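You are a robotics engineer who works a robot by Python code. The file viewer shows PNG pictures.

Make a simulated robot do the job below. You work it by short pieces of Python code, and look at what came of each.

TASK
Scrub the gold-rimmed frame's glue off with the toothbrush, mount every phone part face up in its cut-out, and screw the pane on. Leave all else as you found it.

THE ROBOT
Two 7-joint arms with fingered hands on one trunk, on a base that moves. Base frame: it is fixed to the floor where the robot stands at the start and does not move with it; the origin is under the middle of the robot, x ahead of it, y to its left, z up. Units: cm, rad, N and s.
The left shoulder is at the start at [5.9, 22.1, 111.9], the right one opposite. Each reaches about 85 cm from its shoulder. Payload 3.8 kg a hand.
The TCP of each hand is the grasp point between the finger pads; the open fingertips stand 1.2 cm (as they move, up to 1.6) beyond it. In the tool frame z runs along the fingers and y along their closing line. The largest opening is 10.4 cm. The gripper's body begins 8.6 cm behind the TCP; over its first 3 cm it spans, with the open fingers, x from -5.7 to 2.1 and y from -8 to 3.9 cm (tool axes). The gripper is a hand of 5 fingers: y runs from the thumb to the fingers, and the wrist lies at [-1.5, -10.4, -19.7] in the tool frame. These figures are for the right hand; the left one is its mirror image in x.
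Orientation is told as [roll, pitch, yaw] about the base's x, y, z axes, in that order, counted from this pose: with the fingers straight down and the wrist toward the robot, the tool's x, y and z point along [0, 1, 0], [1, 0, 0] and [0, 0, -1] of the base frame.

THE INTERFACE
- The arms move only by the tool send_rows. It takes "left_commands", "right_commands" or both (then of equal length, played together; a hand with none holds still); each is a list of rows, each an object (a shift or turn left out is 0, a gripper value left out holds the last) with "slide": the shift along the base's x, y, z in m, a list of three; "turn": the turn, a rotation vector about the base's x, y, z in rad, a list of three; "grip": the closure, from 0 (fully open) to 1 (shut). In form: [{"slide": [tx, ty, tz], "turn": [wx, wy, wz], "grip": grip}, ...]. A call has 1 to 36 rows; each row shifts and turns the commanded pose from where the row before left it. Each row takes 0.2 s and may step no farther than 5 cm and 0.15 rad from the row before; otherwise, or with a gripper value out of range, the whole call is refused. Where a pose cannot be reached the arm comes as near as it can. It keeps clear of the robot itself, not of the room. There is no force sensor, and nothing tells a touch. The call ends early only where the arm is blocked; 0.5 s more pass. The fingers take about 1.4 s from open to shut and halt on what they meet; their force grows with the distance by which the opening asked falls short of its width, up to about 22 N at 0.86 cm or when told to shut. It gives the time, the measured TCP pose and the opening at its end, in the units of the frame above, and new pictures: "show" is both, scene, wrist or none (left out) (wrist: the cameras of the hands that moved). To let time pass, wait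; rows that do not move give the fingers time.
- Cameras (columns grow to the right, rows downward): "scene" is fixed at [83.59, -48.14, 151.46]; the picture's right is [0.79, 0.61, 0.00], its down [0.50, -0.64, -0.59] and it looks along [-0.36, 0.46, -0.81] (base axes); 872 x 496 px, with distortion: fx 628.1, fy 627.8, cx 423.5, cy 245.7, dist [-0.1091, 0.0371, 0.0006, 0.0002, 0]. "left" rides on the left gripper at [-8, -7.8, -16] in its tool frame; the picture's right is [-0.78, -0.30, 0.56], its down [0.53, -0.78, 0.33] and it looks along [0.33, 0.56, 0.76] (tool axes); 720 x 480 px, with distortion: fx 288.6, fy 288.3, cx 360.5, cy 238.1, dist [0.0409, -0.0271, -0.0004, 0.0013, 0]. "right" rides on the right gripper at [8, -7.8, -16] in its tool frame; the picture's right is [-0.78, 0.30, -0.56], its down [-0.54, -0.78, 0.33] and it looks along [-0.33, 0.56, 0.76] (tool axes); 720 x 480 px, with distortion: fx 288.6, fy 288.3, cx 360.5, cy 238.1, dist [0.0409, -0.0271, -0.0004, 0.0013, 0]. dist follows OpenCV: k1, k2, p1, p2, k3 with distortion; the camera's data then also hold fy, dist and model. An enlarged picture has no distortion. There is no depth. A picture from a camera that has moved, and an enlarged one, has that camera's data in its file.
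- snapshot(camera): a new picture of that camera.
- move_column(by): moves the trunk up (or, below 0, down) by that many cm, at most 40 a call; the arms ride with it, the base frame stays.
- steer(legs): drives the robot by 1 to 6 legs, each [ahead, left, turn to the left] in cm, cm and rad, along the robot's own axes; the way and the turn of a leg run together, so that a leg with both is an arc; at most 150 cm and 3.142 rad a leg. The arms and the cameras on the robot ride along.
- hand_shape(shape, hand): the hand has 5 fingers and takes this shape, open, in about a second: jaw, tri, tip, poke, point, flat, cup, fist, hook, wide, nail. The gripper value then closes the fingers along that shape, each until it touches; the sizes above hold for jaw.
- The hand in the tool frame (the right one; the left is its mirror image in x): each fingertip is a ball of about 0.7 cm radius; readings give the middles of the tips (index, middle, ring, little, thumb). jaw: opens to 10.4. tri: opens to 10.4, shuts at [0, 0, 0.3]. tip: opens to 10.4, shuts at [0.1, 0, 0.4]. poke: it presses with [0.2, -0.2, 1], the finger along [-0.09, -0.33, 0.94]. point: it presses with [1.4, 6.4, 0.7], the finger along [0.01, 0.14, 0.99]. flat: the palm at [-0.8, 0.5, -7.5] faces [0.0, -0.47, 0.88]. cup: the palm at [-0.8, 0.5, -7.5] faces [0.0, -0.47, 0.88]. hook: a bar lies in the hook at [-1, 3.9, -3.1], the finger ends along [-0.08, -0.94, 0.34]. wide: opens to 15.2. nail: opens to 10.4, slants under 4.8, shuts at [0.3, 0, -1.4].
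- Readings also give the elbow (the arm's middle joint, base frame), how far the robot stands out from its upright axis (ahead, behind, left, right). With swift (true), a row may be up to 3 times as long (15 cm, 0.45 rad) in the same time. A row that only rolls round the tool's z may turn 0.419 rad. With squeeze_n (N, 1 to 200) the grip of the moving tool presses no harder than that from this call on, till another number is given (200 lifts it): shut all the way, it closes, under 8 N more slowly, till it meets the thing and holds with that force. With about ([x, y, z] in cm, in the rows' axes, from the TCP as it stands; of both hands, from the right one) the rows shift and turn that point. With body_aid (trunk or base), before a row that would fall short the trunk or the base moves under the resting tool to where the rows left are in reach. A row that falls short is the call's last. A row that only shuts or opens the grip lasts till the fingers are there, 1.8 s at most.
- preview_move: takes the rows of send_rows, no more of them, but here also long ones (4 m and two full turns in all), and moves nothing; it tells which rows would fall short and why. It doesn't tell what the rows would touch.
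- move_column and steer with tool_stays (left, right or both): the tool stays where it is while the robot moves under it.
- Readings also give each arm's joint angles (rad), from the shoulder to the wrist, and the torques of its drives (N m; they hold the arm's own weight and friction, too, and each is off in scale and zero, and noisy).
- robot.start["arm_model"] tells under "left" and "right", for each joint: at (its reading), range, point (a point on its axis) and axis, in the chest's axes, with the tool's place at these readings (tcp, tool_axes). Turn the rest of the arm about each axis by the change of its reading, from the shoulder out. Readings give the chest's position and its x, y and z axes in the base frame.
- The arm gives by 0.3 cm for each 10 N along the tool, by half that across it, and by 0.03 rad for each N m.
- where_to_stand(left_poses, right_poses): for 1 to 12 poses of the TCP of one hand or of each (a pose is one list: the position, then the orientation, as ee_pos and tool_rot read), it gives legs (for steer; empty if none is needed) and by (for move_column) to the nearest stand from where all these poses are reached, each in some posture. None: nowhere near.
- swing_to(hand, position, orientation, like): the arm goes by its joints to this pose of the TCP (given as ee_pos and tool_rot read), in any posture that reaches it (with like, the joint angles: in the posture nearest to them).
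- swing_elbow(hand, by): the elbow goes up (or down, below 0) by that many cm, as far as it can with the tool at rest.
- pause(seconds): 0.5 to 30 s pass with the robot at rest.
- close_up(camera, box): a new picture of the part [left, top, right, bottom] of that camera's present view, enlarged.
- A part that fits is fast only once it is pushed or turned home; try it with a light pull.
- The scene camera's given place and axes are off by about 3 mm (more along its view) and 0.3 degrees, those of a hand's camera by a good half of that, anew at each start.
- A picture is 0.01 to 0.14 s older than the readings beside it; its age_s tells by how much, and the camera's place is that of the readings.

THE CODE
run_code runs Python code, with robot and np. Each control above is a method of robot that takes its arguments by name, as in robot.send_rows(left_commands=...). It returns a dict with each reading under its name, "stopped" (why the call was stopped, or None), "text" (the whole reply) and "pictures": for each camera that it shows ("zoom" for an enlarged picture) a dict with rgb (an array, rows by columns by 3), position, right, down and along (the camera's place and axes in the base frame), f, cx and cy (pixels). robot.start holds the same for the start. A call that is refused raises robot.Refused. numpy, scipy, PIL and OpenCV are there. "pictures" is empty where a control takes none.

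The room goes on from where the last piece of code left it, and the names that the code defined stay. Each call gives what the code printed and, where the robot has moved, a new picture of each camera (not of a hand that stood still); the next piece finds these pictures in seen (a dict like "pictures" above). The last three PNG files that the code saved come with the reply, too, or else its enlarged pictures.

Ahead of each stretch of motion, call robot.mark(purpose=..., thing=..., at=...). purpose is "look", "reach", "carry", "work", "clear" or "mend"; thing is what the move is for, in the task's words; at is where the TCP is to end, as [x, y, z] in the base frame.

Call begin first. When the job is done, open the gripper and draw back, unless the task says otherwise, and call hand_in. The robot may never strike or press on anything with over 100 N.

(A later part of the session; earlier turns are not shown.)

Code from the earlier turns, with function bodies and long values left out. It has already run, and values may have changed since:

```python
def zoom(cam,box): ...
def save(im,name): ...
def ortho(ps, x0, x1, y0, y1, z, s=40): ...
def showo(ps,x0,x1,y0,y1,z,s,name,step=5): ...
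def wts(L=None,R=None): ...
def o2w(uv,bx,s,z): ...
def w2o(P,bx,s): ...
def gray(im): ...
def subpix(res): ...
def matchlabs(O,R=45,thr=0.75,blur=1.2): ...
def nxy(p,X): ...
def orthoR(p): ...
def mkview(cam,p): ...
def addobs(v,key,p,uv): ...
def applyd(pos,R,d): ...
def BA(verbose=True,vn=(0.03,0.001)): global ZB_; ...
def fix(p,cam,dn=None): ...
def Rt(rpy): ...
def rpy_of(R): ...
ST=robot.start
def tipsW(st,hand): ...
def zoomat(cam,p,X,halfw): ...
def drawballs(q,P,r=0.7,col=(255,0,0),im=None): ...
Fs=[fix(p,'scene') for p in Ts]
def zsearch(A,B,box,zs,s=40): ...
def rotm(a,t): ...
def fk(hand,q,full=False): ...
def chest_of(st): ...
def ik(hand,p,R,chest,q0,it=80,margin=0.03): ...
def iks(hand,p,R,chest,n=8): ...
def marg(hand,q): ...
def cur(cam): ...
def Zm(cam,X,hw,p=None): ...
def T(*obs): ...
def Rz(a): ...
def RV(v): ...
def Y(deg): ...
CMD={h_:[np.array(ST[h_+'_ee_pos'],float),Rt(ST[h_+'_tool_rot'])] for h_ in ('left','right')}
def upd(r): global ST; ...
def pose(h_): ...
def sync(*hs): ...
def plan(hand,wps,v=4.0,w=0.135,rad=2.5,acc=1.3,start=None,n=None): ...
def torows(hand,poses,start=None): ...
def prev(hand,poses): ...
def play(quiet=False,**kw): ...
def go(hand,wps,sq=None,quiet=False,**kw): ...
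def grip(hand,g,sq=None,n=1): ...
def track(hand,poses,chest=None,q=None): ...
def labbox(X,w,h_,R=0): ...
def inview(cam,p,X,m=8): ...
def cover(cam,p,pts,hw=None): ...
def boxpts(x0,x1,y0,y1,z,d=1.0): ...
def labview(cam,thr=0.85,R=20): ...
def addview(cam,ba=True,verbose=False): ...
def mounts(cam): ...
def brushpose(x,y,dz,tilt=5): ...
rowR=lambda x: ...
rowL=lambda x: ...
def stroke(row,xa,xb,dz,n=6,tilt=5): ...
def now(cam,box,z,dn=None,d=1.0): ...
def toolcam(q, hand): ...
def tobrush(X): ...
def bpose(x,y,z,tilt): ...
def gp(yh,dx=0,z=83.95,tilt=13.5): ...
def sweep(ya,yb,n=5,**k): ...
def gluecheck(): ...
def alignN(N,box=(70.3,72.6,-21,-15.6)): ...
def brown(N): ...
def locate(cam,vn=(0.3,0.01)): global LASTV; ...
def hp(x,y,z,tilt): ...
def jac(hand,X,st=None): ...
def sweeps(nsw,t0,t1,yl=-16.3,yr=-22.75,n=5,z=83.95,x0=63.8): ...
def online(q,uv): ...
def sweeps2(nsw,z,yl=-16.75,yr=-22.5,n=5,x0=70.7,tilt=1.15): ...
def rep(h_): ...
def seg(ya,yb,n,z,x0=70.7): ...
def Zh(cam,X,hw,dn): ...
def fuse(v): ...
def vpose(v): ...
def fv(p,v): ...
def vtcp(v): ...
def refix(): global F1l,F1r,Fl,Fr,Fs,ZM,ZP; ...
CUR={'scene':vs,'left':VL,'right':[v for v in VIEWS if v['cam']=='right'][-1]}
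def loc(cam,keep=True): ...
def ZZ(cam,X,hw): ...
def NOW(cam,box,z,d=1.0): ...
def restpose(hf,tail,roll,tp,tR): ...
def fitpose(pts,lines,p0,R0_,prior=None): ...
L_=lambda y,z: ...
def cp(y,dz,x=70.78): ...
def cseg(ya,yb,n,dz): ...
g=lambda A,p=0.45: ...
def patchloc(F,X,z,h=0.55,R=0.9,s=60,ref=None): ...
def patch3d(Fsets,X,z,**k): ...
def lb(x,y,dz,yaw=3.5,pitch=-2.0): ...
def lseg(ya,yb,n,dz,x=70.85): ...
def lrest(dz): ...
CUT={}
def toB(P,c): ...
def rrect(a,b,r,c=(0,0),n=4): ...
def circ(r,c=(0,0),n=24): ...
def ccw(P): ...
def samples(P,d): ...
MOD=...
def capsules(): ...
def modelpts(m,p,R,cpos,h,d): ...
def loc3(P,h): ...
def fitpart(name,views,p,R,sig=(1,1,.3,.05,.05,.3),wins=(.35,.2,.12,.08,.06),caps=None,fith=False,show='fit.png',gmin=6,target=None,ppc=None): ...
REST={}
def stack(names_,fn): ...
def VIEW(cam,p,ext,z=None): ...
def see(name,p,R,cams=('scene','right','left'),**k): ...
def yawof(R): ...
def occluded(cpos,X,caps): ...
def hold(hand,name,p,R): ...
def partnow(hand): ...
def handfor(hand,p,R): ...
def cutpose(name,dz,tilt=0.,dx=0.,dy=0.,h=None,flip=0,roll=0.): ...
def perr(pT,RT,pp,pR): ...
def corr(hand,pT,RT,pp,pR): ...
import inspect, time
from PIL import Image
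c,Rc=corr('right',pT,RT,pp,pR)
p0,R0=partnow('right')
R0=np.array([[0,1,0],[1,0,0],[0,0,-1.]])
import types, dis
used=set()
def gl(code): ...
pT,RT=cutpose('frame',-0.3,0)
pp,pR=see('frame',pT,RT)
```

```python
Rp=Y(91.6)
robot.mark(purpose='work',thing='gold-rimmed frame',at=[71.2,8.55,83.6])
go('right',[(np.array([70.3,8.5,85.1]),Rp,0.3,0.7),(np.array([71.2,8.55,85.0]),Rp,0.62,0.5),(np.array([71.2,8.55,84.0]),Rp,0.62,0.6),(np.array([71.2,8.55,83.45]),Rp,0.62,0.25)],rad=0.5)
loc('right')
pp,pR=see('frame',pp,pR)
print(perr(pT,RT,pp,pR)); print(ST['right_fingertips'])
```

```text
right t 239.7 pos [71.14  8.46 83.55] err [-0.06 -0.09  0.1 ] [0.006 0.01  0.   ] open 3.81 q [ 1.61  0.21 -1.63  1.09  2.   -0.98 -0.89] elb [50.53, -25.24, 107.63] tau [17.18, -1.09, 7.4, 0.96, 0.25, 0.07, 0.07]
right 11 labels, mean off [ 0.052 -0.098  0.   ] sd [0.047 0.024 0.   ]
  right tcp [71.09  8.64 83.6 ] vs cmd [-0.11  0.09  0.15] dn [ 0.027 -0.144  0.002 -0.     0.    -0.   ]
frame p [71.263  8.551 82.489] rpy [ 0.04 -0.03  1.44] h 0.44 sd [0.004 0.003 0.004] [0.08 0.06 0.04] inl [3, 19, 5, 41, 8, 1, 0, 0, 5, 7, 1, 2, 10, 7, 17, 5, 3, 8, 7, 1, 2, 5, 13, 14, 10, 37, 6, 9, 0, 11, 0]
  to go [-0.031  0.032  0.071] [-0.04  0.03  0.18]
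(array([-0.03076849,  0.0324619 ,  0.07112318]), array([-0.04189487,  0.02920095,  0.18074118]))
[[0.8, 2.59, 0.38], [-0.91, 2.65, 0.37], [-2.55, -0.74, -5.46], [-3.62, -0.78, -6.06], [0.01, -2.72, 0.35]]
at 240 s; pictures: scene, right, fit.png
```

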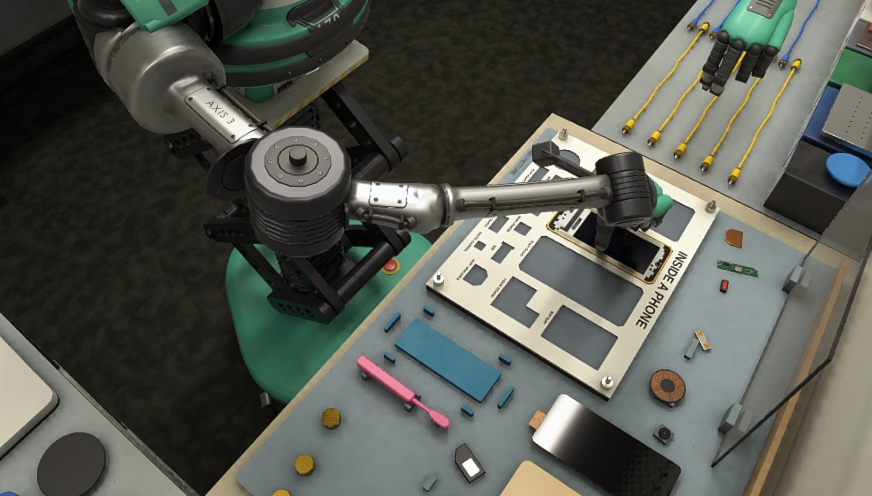

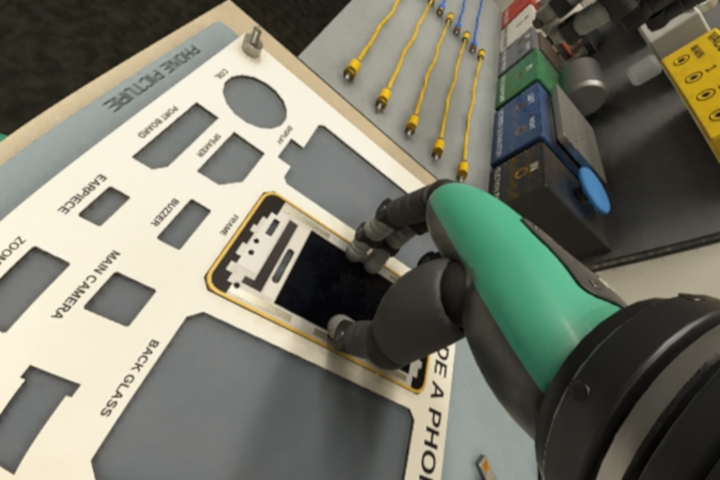

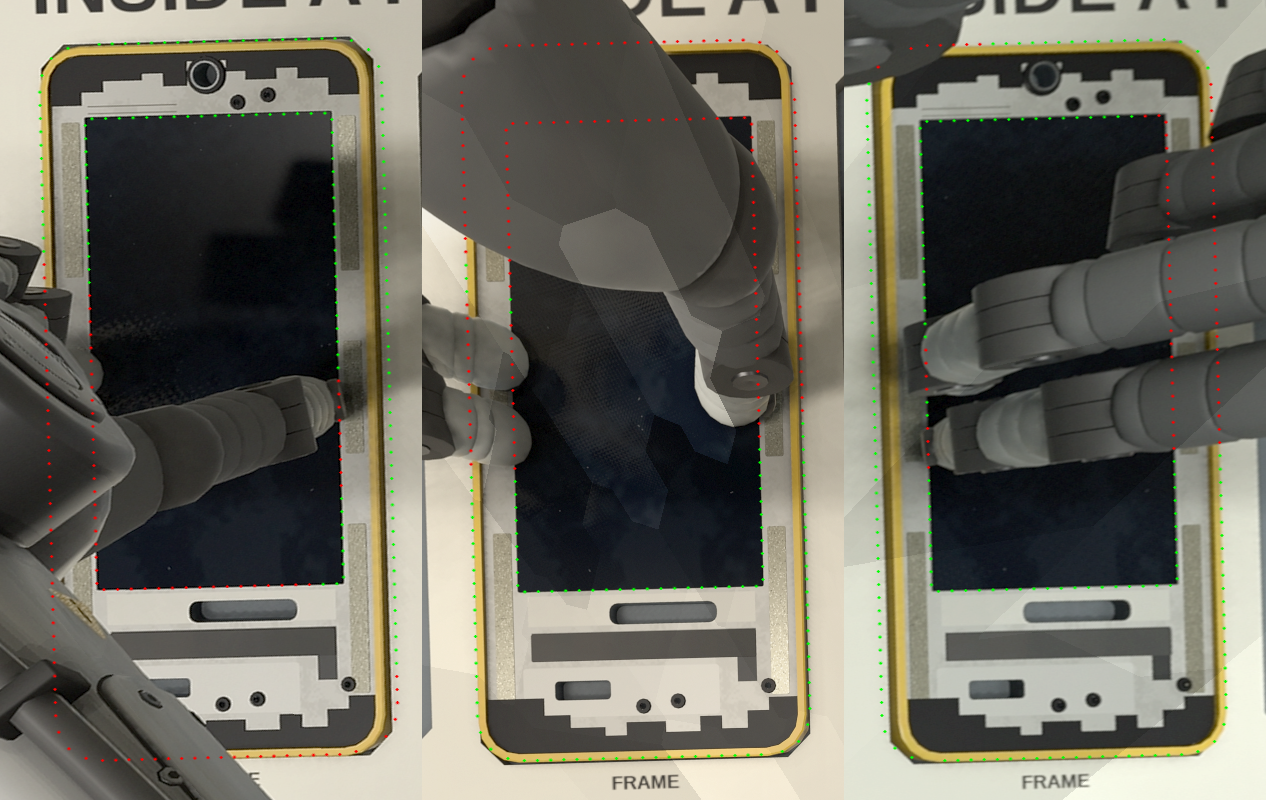

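```python
pA,RA=see('frame',pp,pR,cams=('scene','left'),sig=(1,1,0.001,0.001,0.001,0.3),show=None)
robot.mark(purpose='work',thing='gold-rimmed frame',at=[71.2,8.9,83.4])
go('right',[(np.array([71.2,8.55,83.15]),Rp,None,0.15)],rad=0.1)
go('right',[(np.array([71.2,8.6,83.35]),Rp,None,0.2),(np.array([71.2,9.0,83.35]),Rp,None,0.2)],rad=0.1)
pB,RB=see('frame',pp,pR,cams=('scene','left'),sig=(1,1,0.001,0.001,0.001,0.3))
print(pB-pA,yawof(RB)-yawof(RA))
```

```text
frame p [71.281  8.552 82.489] rpy [ 0.05 -0.01  1.45] h 0.44 sd [0.004 0.004 0.001] [0.05 0.04 0.05] inl [1, 26, 35, 35, 12, 2, 16, 37, 0, 17, 13, 4]
right t 240.6 pos [71.13  8.48 83.5 ] err [-0.07 -0.07  0.35] [ 0.007  0.005 -0.001] open 3.97 q [ 1.61  0.21 -1.63  1.09  2.   -0.97 -0.89] elb [50.53, -25.24, 107.63] tau [14.73, 0.16, 6.02, 1.09, -0.1, 0.02, -0.19]
right t 241.6 pos [71.16  8.92 83.56] err [-0.04 -0.08  0.21] [-0.     0.008 -0.002] open 4.1 q [ 1.61  0.19 -1.63  1.08  1.99 -0.98 -0.89] elb [50.59, -24.84, 107.73] tau [15.79, -1.12, 6.57, 0.96, 0.17, 0.35, -0.11]
frame p [71.286  8.561 82.489] rpy [ 0.07 -0.01  1.33] h 0.44 sd [0.003 0.005 0.001] [0.05 0.05 0.05] inl [0, 23, 39, 40, 13, 12, 7, 40, 10, 4, 13, 0]
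[ 0.00539063  0.00940961 -0.00034973] -0.0019766462068631883
at 242 s; pictures: scene, right, fit.png
```

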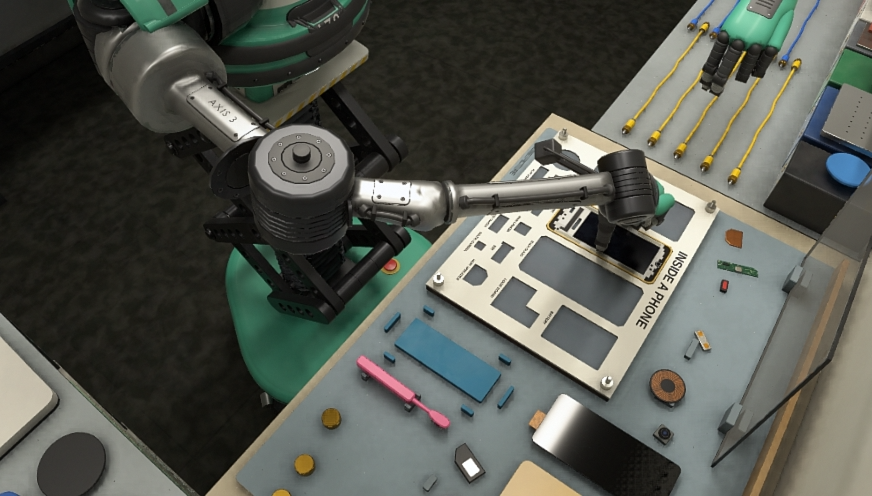

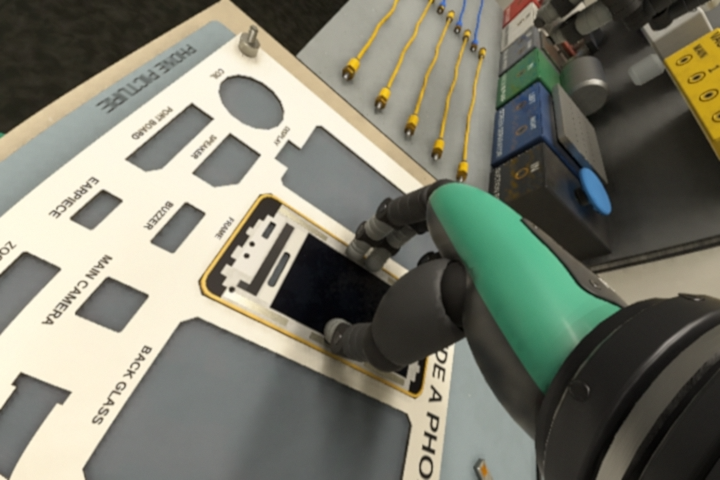

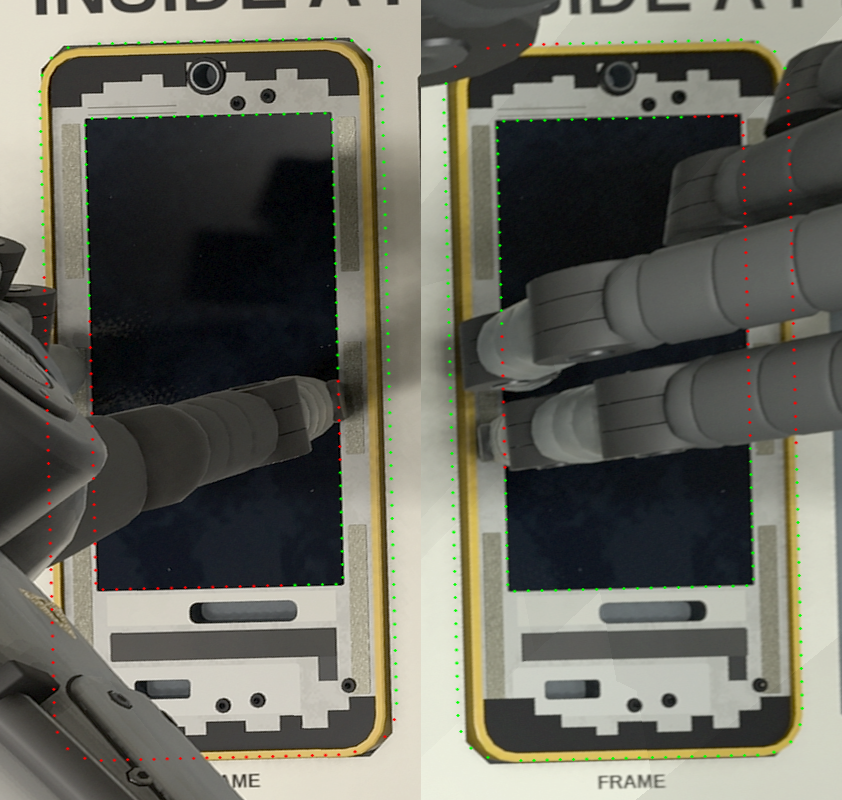

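```python
am=robot.start['arm_model']
for h_ in ['left','right']:
    print(h_)
    a=am[h_]
    print(a if not isinstance(a,dict) else {k:(v if k!='joints' else '..') for k,v in a.items()})
    if isinstance(a,dict) and 'joints' in a:
        for j in a['joints']: print(j)
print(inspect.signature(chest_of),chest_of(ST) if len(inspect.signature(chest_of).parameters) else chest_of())
ch=chest_of(ST)
print(iks('right',np.array([71.,8.5,84]),Y(90),ch))
print(ik('right',np.array([71.,8.5,84]),Y(90),ch,np.array(ST['right_joint angles'])))
print(fk('right',np.array(ST['right_joint angles']),True))
for n in ['heat','port','speaker','sim','logic','display','zoom','main','selfie','buzzer','earpiece','back','battery']:
    print(n,np.round(MOD[n]['poly'],2).tolist() if len(MOD[n]['poly'])<14 else len(MOD[n]['poly']))
```

```text
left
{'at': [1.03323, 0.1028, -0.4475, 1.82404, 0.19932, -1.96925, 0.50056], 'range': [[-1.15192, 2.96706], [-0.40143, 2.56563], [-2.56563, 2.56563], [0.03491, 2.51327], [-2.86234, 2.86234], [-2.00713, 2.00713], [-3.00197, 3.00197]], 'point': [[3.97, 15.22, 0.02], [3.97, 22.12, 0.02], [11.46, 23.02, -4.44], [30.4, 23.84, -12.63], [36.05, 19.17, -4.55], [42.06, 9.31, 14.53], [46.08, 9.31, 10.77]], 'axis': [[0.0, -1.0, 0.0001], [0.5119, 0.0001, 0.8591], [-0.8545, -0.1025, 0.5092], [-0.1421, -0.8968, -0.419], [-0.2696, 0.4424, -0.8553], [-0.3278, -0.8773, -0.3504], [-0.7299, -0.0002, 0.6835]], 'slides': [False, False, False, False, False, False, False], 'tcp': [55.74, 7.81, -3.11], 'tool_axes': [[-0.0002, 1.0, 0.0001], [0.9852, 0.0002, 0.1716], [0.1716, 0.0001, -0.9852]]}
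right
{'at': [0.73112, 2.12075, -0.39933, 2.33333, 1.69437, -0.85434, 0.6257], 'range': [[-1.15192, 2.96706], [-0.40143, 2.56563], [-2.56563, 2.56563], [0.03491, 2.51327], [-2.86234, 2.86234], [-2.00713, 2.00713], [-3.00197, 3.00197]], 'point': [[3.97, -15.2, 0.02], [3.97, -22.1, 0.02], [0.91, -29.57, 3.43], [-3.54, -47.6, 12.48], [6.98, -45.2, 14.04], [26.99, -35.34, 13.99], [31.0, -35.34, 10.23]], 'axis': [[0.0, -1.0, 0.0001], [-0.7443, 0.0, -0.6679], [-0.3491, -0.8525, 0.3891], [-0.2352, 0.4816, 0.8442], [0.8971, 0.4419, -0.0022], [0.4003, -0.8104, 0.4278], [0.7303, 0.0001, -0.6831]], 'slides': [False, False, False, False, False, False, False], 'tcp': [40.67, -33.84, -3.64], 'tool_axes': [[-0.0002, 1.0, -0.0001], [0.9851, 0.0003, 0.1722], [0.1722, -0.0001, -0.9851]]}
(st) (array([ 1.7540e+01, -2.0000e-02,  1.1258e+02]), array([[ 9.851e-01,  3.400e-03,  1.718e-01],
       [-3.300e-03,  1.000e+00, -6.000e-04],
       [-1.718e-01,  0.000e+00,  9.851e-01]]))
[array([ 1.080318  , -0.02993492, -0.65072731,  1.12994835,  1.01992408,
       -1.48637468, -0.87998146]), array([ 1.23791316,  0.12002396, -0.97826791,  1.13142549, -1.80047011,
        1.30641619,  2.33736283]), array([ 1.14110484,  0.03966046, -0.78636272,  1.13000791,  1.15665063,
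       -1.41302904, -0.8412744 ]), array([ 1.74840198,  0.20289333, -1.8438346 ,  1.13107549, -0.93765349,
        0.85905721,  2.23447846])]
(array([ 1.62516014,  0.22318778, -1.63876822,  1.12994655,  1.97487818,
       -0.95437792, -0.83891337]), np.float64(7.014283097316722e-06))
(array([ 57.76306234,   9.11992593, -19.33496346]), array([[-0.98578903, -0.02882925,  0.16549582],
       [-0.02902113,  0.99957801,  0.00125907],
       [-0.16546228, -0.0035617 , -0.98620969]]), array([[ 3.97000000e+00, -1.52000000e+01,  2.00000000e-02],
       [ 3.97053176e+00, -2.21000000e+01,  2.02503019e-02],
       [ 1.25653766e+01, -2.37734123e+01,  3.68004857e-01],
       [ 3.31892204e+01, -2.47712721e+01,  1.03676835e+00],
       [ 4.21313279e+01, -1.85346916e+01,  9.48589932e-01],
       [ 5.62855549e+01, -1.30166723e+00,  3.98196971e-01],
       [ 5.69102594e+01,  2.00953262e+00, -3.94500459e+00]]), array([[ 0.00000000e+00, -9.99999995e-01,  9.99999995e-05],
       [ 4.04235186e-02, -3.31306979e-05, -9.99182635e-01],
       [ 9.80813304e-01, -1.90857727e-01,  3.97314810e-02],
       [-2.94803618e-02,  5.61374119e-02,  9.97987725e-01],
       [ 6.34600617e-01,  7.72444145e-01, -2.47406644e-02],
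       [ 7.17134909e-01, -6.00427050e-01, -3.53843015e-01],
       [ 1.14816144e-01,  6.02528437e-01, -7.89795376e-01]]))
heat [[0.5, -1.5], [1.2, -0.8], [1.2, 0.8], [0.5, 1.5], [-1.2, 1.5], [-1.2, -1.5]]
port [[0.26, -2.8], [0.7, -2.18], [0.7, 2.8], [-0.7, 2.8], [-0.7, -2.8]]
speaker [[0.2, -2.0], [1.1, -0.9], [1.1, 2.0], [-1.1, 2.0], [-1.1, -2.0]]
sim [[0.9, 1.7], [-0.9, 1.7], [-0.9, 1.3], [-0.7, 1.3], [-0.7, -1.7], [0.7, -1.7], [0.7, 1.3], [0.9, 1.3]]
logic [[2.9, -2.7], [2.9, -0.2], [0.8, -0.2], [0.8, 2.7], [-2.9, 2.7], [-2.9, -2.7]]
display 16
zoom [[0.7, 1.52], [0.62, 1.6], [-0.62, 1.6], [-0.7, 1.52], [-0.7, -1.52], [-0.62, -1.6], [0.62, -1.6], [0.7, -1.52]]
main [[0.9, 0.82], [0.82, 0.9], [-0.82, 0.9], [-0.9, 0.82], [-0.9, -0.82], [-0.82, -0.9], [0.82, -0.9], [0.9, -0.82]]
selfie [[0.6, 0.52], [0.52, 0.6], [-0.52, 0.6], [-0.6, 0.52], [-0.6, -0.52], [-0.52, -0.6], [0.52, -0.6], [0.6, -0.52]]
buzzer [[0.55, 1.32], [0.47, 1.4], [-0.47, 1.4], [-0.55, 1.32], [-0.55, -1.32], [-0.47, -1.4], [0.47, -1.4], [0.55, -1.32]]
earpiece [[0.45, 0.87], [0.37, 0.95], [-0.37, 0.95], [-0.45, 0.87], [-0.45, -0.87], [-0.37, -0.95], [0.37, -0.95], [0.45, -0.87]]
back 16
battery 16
at 242 s; pictures: none, as the robot has not moved
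```

```python
def chest_at(bx,by,hd=0.,dz=0.,dxf=0.):
    cp_,cR_=chest_of(ST); b=ST['robot x, y, heading']
    rel=Rz(-b[2])@(cp_-np.array([b[0],b[1],0])); Rr=Rz(-b[2])@cR_
    return (np.array([bx,by,0])+Rz(hd)@(rel+np.array([dxf,0,dz])), Rz(hd)@Rr)
QN={'right':np.array([1.2,0.7,-1.2,1.4,1.5,-1.2,0.]),'left':np.array([1.2,0.7,-1.2,1.4,1.5,-1.2,0.])}
def yawrange(hand,pos,ch,y0=None,tilt=0):
    if y0 is None: y0=30 if hand=='right' else -30
    res=[]
    q0,e=ik(hand,np.array(pos,float),Y(y0),ch,QN[hand])
    if e>1e-2: return None
    for sg in (-1,1):
        q=q0.copy();last=y0
        for k in range(1,50):
            q2,e=ik(hand,np.array(pos,float),Y(y0+sg*5*k),ch,q)
            if e>1e-2 or np.abs(q2-q).max()>0.6: break
            q=q2;last=y0+sg*5*k
        res.append(last)
    return res
t0=time.time()
SRC=dict(heat=(85.5,21),port=(88,16.2),earpiece=(87.5,12),buzzer=(88.6,2.4),coil=(87.6,-6.4),main=(90,-12),speaker=(73.7,-28.4),sim=(97.6,-22.9),selfie=(99.3,-18.7),zoom=(98.7,-43.4),display=(85.8,-18.3),back=(86.6,-27.5),battery=(93.6,-37.5),logic=(83.7,-38.8))
ch=chest_at(26,-8)
for n,s in SRC.items():
    c_=CUT[n]['c']
    print(n,'R',yawrange('right',[*s,82.5],ch,0),yawrange('right',[c_[0],c_[1],83.5],ch),'L',yawrange('left',[*s,82.5],ch),yawrange('left',[c_[0],c_[1],83.5],ch))
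print(time.time()-t0)
```

```text
heat R None [-60, 270] L [-115, 145] [-270, 60]
port R None [-25, 190] L [-105, 125] None
earpiece R None [-60, 245] L [-115, 125] None
buzzer R [-35, 85] [-60, 215] L [-110, 100] None
coil R [-75, 105] [5, 150] L [-110, 85] None
main R [-80, 100] [-65, 265] L [-90, 55] None
speaker R [-110, 220] [-25, 175] L [-130, 25] None
sim R [-60, 60] [-65, 265] L None None
selfie R [-45, 50] [-55, 275] L None None
zoom R [-70, 30] [-60, 270] L None None
display R [-120, 130] [0, 125] L [-100, 45] [-220, 110]
back R [-130, 120] [-100, 230] L [-70, 0] [-235, 95]
battery R [-95, 65] [-120, 225] L None [-225, 120]
logic R [-165, 130] [-80, 250] L None [-250, 80]
15.668296098709106
at 242 s; pictures: none, as the robot has not moved
```

```python
robot.mark(purpose='reach',thing='display',at=[85.3,-18.3,90.])
go('right',[(np.array([71.3,8.8,87.]),Rp,None,2.0),(np.array([75.3,-10.3,90.]),Rp,0.26,4)],rad=2.5)
r_=robot.steer(legs=[[10,-8,0.0]],tool_stays='left')
upd(r_); print(r_['text'][:400]); sync()
print(ST['robot x, y, heading'],ST['right_ee_pos'],ST['left_ee_pos'],ST['stopped'])
```

```text
right t 243.8 pos [ 75.43 -10.04  89.83] err [ 0.13  0.26 -0.17] [ 0.007  0.008 -0.003] open 7.88 q [ 1.68  0.56 -1.54  1.11  2.12 -1.25 -1.15] elb [48.13, -34.95, 110.66] tau [19.84, -0.58, 10.09, 1.14, 0.71, 0.33, -0.01]
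STOPPED stopped in leg 1: the robot was blocked; the commanded pose is now the measured one
t: 250.5
left_ee_pos: [72.76, 32.21, 96.3]
left_tool_rot: [0.0, 0.001, -1.565]
left_opening: 2.61
left_shape: tri
left_fingertips: [[-0.79, 1.95, 0.35], [0.87, 2.01, 0.37], [2.42, -0.79, -5.48], [3.61, -0.82, -6.2], [0.06, -2.06, 0.23]]
left_joint angles: [1.484, 1.283, -1.115, 1.375, 2.105, -1.676, -1.407]
left_joint torques: [10.91, 4.08, 8.08, 0.21, 0.84, 0.14, -0.15]
left_elbow: [41.64, 41.78,
[25.19, -7.86, 0.006] [84.9, -17.14, 89.69] [72.76, 32.21, 96.3] stopped in leg 1: the robot was blocked; the commanded pose is now the measured one
at 251 s; pictures: scene, right
```

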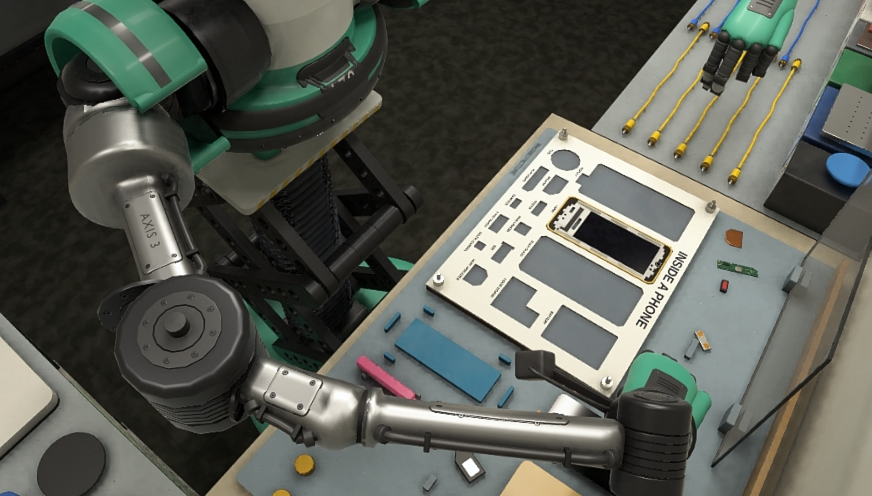

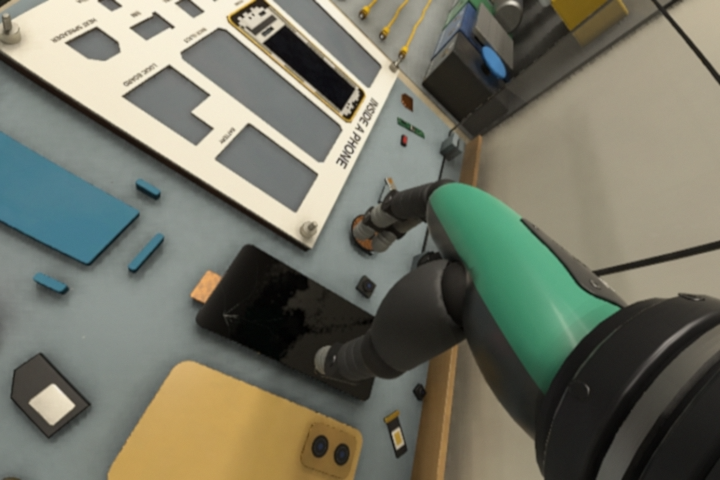

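```python
print(r_['text'][400:])
pp,pR=see('frame',pB,RB,cams=('scene',),sig=(1,1,0.001,0.001,0.001,0.3),show=None)
print(pp-pB)
loc('left'); loc('right')
r=robot.close_up(camera='scene',box=[200,100,460,400]); Image.fromarray(r['pictures']['zoom']['rgb']).save('a.png')
r=robot.snapshot(camera='left'); Image.fromarray(r['pictures']['left']['rgb']).save('b.png')
dp,dR=see('display',np.array([85.8,-18.3,81.9]),Rz(np.radians(1.4)),cams=('right','left','scene'),sig=(1,1,0.3,0.002,0.002,0.3),wins=(0.6,0.35,0.2,0.12,0.08,0.06))
```

```text
110.5]
right_ee_pos: [84.9, -17.14, 89.69]
right_tool_rot: [0.009, -0.005, 1.604]
right_opening: 7.9
right_shape: tri
right_fingertips: [[0.77, 4.54, 0.38], [-0.86, 4.52, 0.37], [-2.55, -0.74, -5.46], [-3.62, -0.78, -6.06], [0.0, -4.67, 0.29]]
right_joint angles: [1.684, 0.553, -1.543, 1.107, 2.119, -1.248, -1.152]
right_joint torques: [20.4, -0.34, 10.65, 0.92, 0.78, 0.45, 0.02]
right_elbow: [57.61, -42.59, 110.45]
trunk travel left (down, up): [-20.0, 25.7]
robot x, y, heading: [25.19, -7.86, 0.006]
stands out: [66.7, 38.4, 55.7, 41.6]
chest position: [27.13, -7.58, 112.57]
chest axes: [[0.985, 0.0028, -0.1726], [-0.0029, 1.0, -0.0002], [0.1726, 0.0006, 0.985]]
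stopped in leg 1: the robot was blocked; the commanded pose is now the measured one
frame p [71.279  8.549 82.489] rpy [0.01 0.03 1.53] h 0.44 sd [0.005 0.004 0.001] [0.05 0.05 0.06] inl [7, 12, 15, 35, 36, 46, 41]
[-6.83554383e-03 -1.24463061e-02  5.42851771e-05]
left 18 labels, mean off [0.09  0.158 0.   ] sd [0.013 0.021 0.   ]
  left tcp [72.74 32.26 96.32] vs cmd [-0.02  0.05  0.02] dn [ 0.033 -0.041 -0.028  0.001 -0.     0.   ]
right 9 labels, mean off [-0.056  0.     0.   ] sd [0.042 0.015 0.   ]
  right tcp [ 84.91 -17.22  89.78] vs cmd [ 0.01 -0.08  0.09] dn [ 0.042  0.046 -0.096 -0.     0.     0.   ]
display p [ 85.666 -18.302  81.938] rpy [-0.32  0.05  1.61] h 0.25 sd [0.005 0.003 0.003] [0.04 0.04 0.04] inl [3, 6, 8, 14, 12, 2, 8, 6, 14, 12, 15, 11, 32, 72]
at 251 s; pictures: a.png, b.png, fit.png
```

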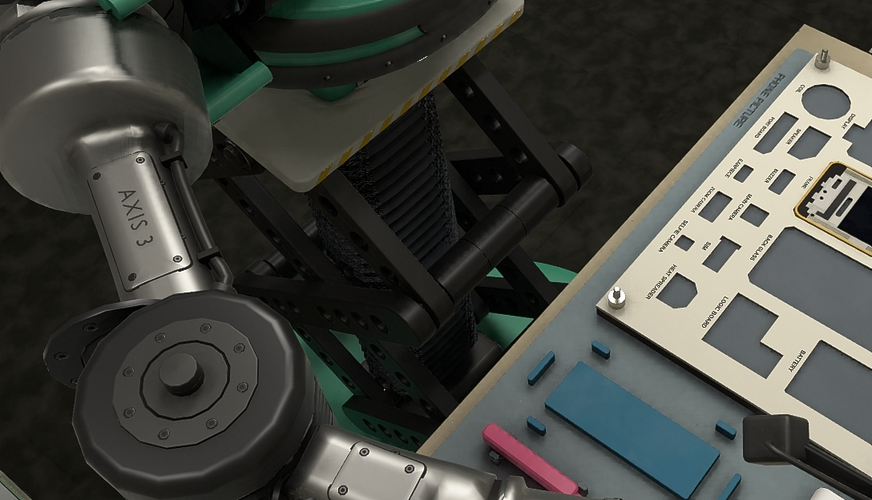

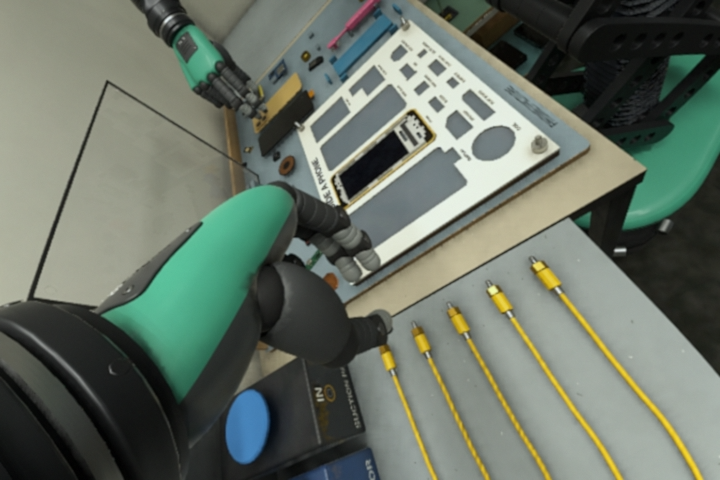

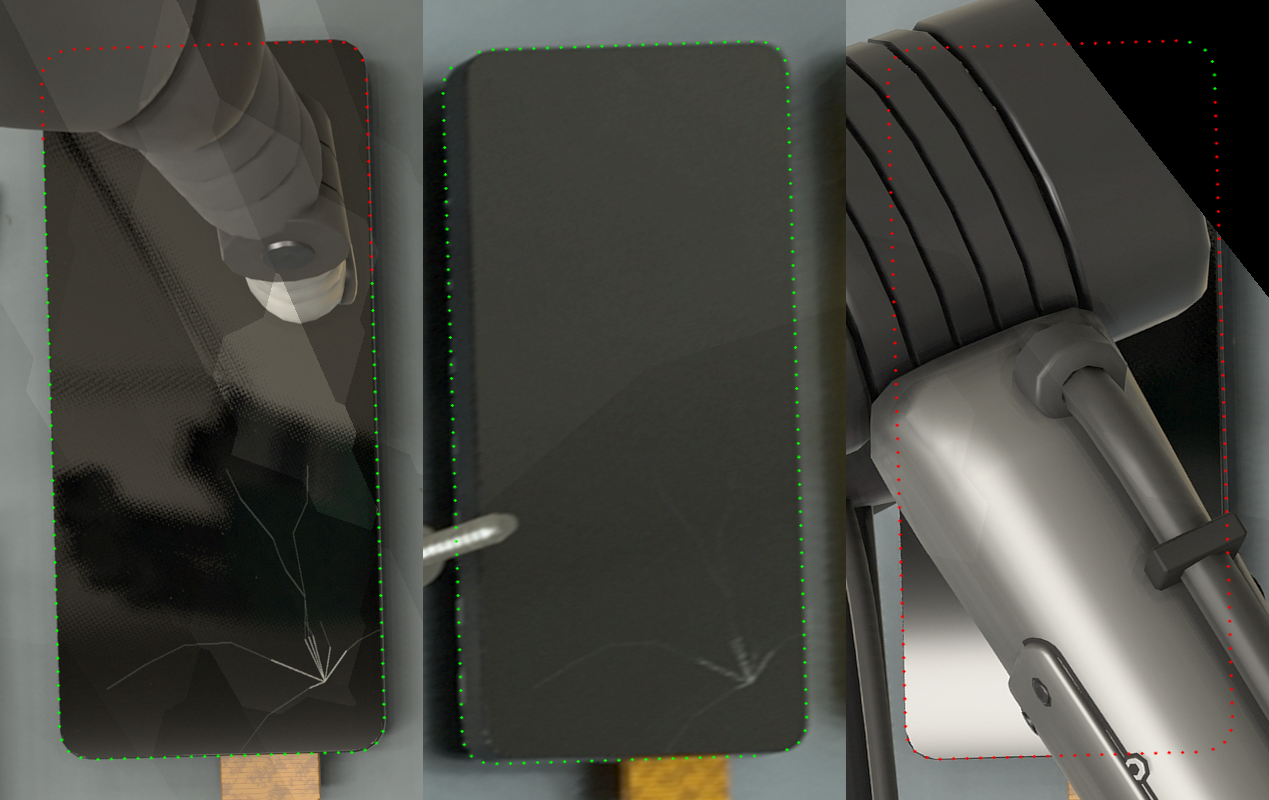

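```python
MOD['display']['H']=0.25; CUT['display']['dx']=0.55
REST['display']=(dp,dR)
def tcp(hand):
    return loc(hand)
def fixto(hand,pW,RW):
    """command that brings the true TCP to pW,RW, from the last localisation"""
    pt,Qt=vtcp(CUR[hand])
    return CMD[hand][0]+(pW-pt), (RW@Qt.T)@CMD[hand][1]
print(vtcp(CUR['right']))
Rg=Y(91.6); pg=np.array([85.6,-18.30,82.3])
robot.mark(purpose='reach',thing='display',at=[85.6,-18.3,82.3])
c_,R_=fixto('right',pg+[0,0,1.6],Rg)
go('right',[(c_+[0,0,2],R_,0.26,2.5),(c_,R_,0.26,1.2)],rad=1.5)
pt,Qt=loc('right'); print(pt,rpy_of(Qt))
dp,dR=see('display',dp,dR,cams=('right','left'),sig=(1,1,0.3,0.002,0.002,0.3))
im=ortho(Fs,76,96,-24,-12,81.94,s=40); save(im,'a.png')
print(np.round(CUT['display']['poly'],2).tolist())
```

```text
(array([ 84.90850188, -17.21831912,  89.77833707]), array([[-0.99940979, -0.03336068, -0.00819353],
       [-0.03340606,  0.99942691,  0.0054663 ],
       [ 0.00800647,  0.00573679, -0.99995149]]))
right t 251.9 pos [ 85.48 -18.4   83.96] err [-0.11 -0.18  0.15] [-0.002  0.002 -0.003] open 7.9 q [ 1.58  0.53 -1.53  1.03  2.08 -1.2  -1.24] elb [57.32, -42.07, 107.52] tau [20.39, -0.45, 10.21, 1.62, 0.74, 0.45, 0.0]
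right 5 labels, mean off [0.026 0.127 0.   ] sd [0.007 0.013 0.   ]
  right tcp [ 85.5  -18.36  83.97] vs cmd [-0.09 -0.14  0.16] dn [-0.01   0.017 -0.005  0.     0.    -0.   ]
[ 85.50302438 -18.35891751  83.97192055] [0.00282705 0.00220134 1.59627099]
display p [ 85.656 -18.295  81.946] rpy [-0.38  0.04  1.58] h 0.25 sd [0.005 0.004 0.003] [0.05 0.04 0.06] inl [4, 5, 9, 11, 6, 10, 13, 6, 16, 2, 16, 35, 58]
[[8.51, -3.27], [8.51, 3.27], [8.12, 3.66], [-7.0, 3.65], [-7.4, 3.27], [-7.41, 0.15], [-8.51, 0.13], [-8.51, -2.14], [-7.43, -2.15], [-7.41, -3.28], [-7.03, -3.65], [8.12, -3.65]]
at 252 s; pictures: scene, right, fit.png, a.png
```

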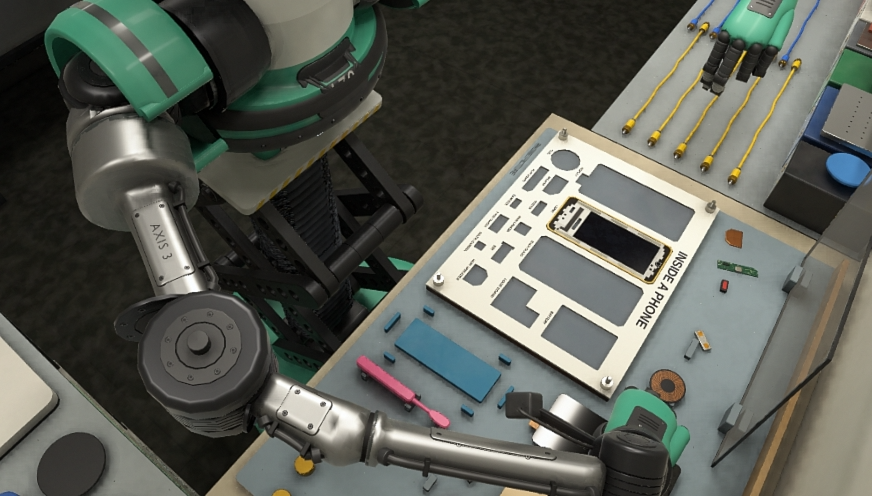

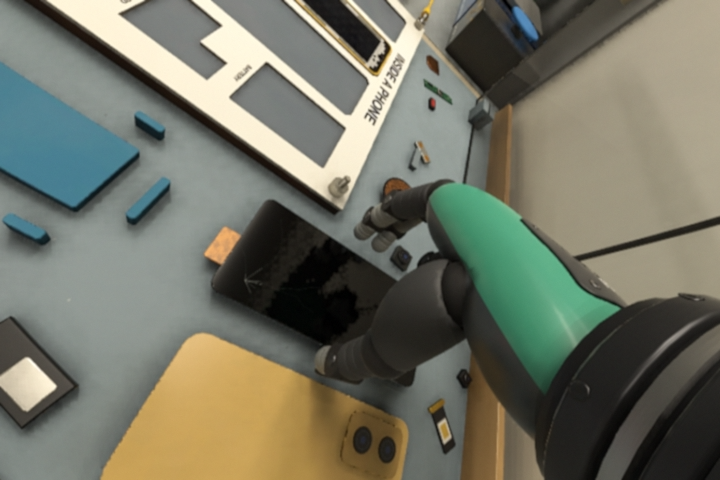

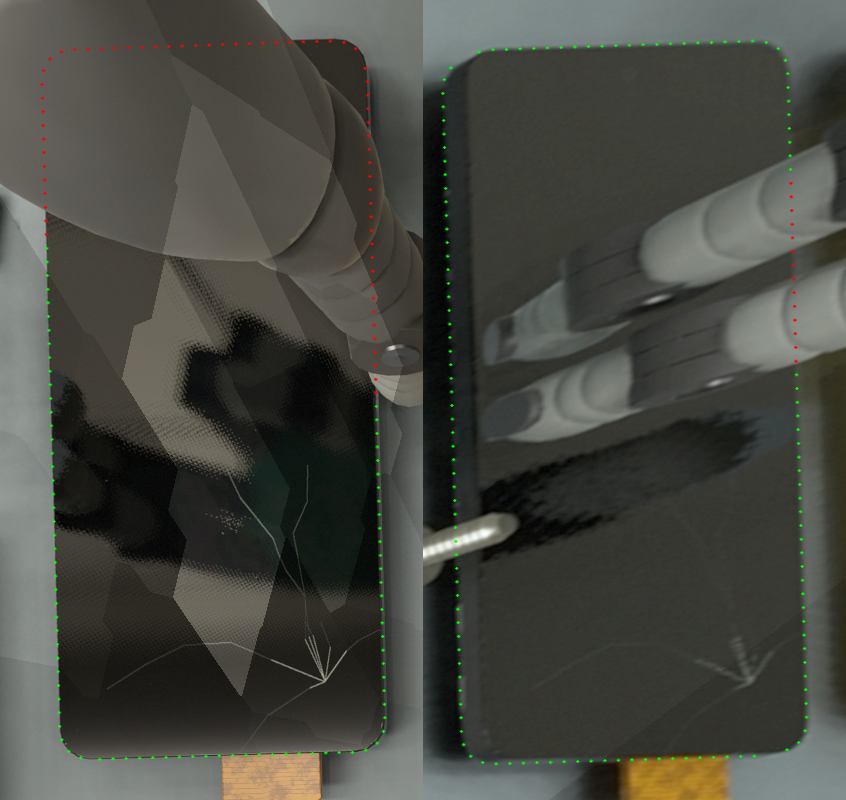

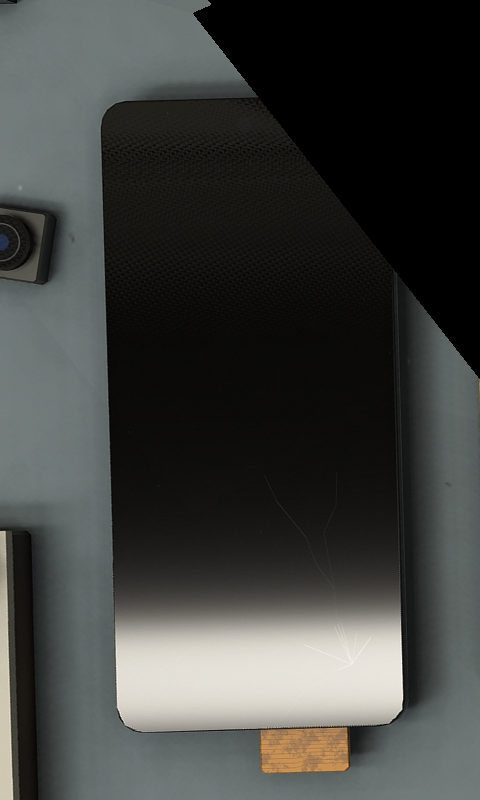

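```python
c_,R_=fixto('right',np.array([85.6,-18.29,82.24]),Rg)
go('right',[(c_,R_,0.26,0.7)])
robot.mark(purpose='reach',thing='display',at=[85.6,-18.3,82.25])
grip('right',1.0,sq=10)
loc('right')
dp2,dR2=see('display',dp,dR,cams=('right','left'),sig=(1,1,0.3,0.02,0.02,0.3))
print(dp2-dp)
```

```text
right t 252.9 pos [ 85.55 -18.35  82.13] err [-0.14 -0.2   0.05] [ 0.004 -0.003 -0.003] open 7.91 q [ 1.54  0.52 -1.52  1.01  2.07 -1.18 -1.27] elb [57.46, -41.62, 106.8] tau [19.69, -0.05, 9.94, 1.58, 0.75, 0.38, -0.03]
right t 254.4 pos [ 85.53 -18.33  82.16] err [-0.16 -0.18  0.08] [ 0.004 -0.003 -0.003] open 6.85 q [ 1.54  0.52 -1.52  1.01  2.08 -1.18 -1.27] elb [57.36, -41.81, 106.75] tau [19.58, 0.0, 9.56, 1.29, 0.67, 0.31, 0.0]
tips [[0.81, 4.03, 0.38], [-0.93, 3.99, 0.41], [-2.51, -0.69, -6.04], [-3.65, -0.66, -6.68], [0.03, -4.28, 0.26]]
right 5 labels, mean off [-0.068  0.329  0.   ] sd [0.024 0.074 0.   ]
  right tcp [ 85.63 -18.26  82.22] vs cmd [-0.06 -0.11  0.14] dn [ 0.045  0.027  0.038 -0.001 -0.     0.001]
display p [ 85.664 -18.327  81.956] rpy [-0.61  0.16  1.28] h 0.25 sd [0.005 0.006 0.004] [0.06 0.04 0.07] inl [3, 6, 9, 11, 6, 12, 13, 1, 6, 12, 29, 42]
[ 0.0084946  -0.03170456  0.01000228]
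at 254 s; pictures: scene, right, fit.png
```

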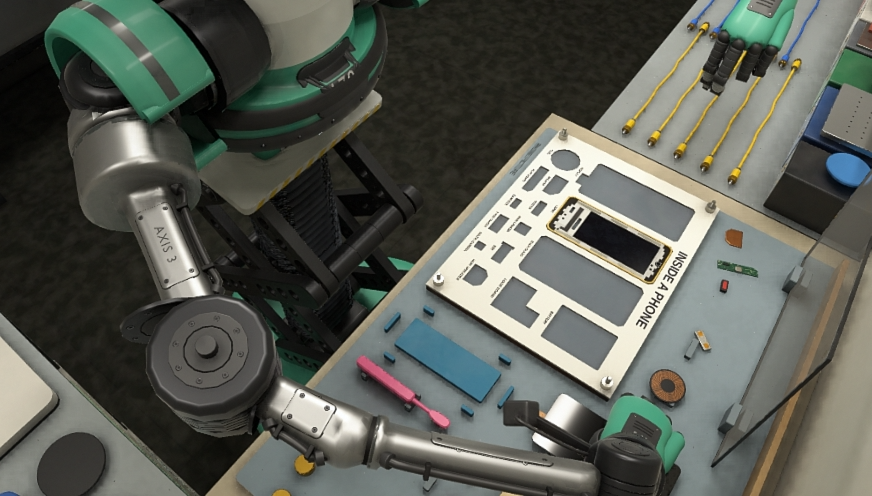

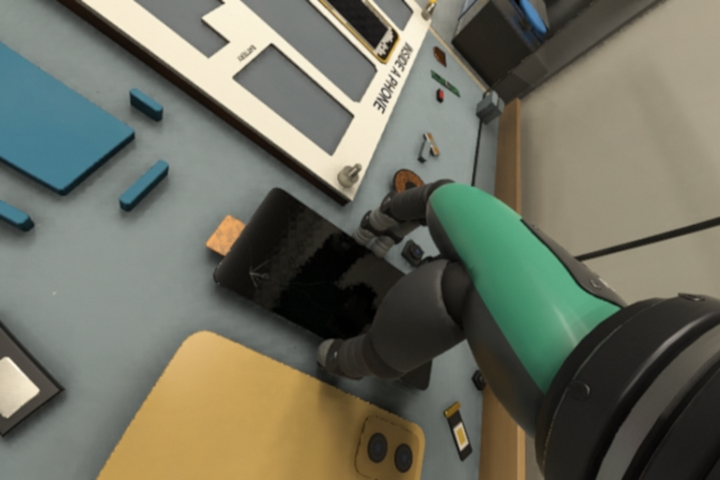

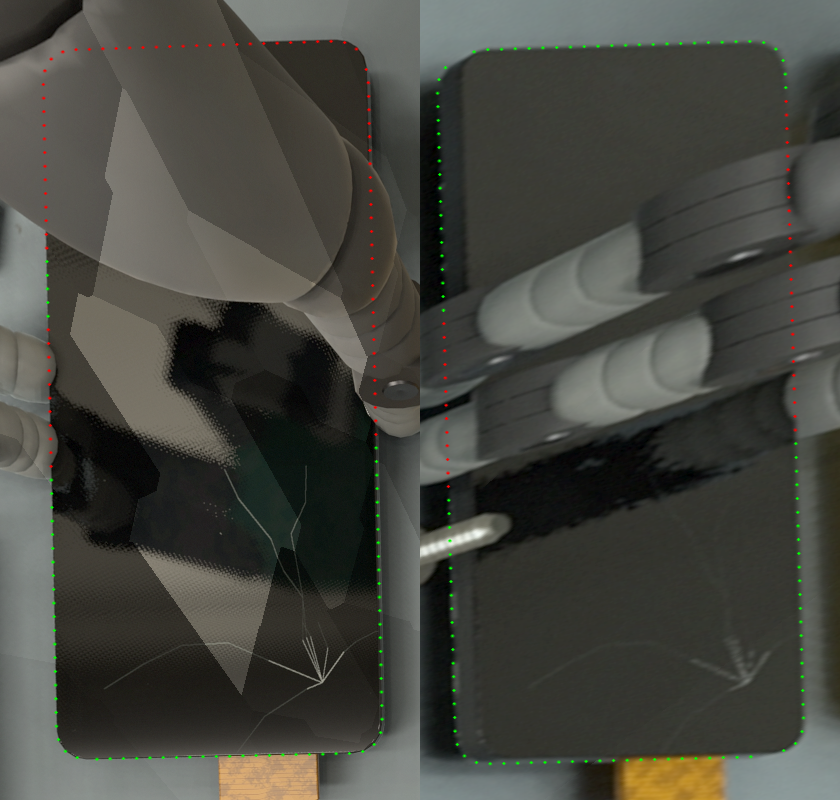

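```python
hold('right','display',dp2,dR2)
robot.mark(purpose='carry',thing='display',at=[71.2,17.2,84.5])
go('right',[(CMD['right'][0]+[0,0,1.2],CMD['right'][1],None,0.6)])
loc('right')
pn,Rn=partnow('right')
pp,pR=see('display',pn,Rn,cams=('right','left'),sig=(0.3,0.3,0.3,0.05,0.05,0.05))
print(perr(pn,Rn,pp,pR))
```

```text
right t 255.5 pos [ 85.76 -18.34  83.34] err [ 0.07 -0.19  0.06] [ 0.004 -0.003 -0.003] open 6.9 q [ 1.58  0.53 -1.56  1.03  2.1  -1.18 -1.26] elb [57.37, -41.9, 107.75] tau [20.87, -0.66, 10.77, 1.14, 0.9, 0.25, -0.03]
right 5 labels, mean off [-0.01  -0.001  0.   ] sd [0.016 0.024 0.   ]
  right tcp [ 85.64 -18.31  83.36] vs cmd [-0.05 -0.16  0.08] dn [-0.032 -0.026 -0.053 -0.    -0.     0.001]
display p [ 85.677 -18.405  83.093] rpy [-0.71  0.43  1.74] h 0.25 sd [0.005 0.006 0.004] [0.06 0.04 0.08] inl [4, 5, 8, 12, 6, 11, 13, 2, 5, 11, 29, 23, 7]
  to go [-0.005  0.025 -0.005] [ 0.05 -0.24 -0.47]
(array([-0.00468002,  0.02520243, -0.0048383 ]), array([ 0.04782895, -0.24260011, -0.47241444]))
at 256 s; pictures: scene, right, fit.png
```

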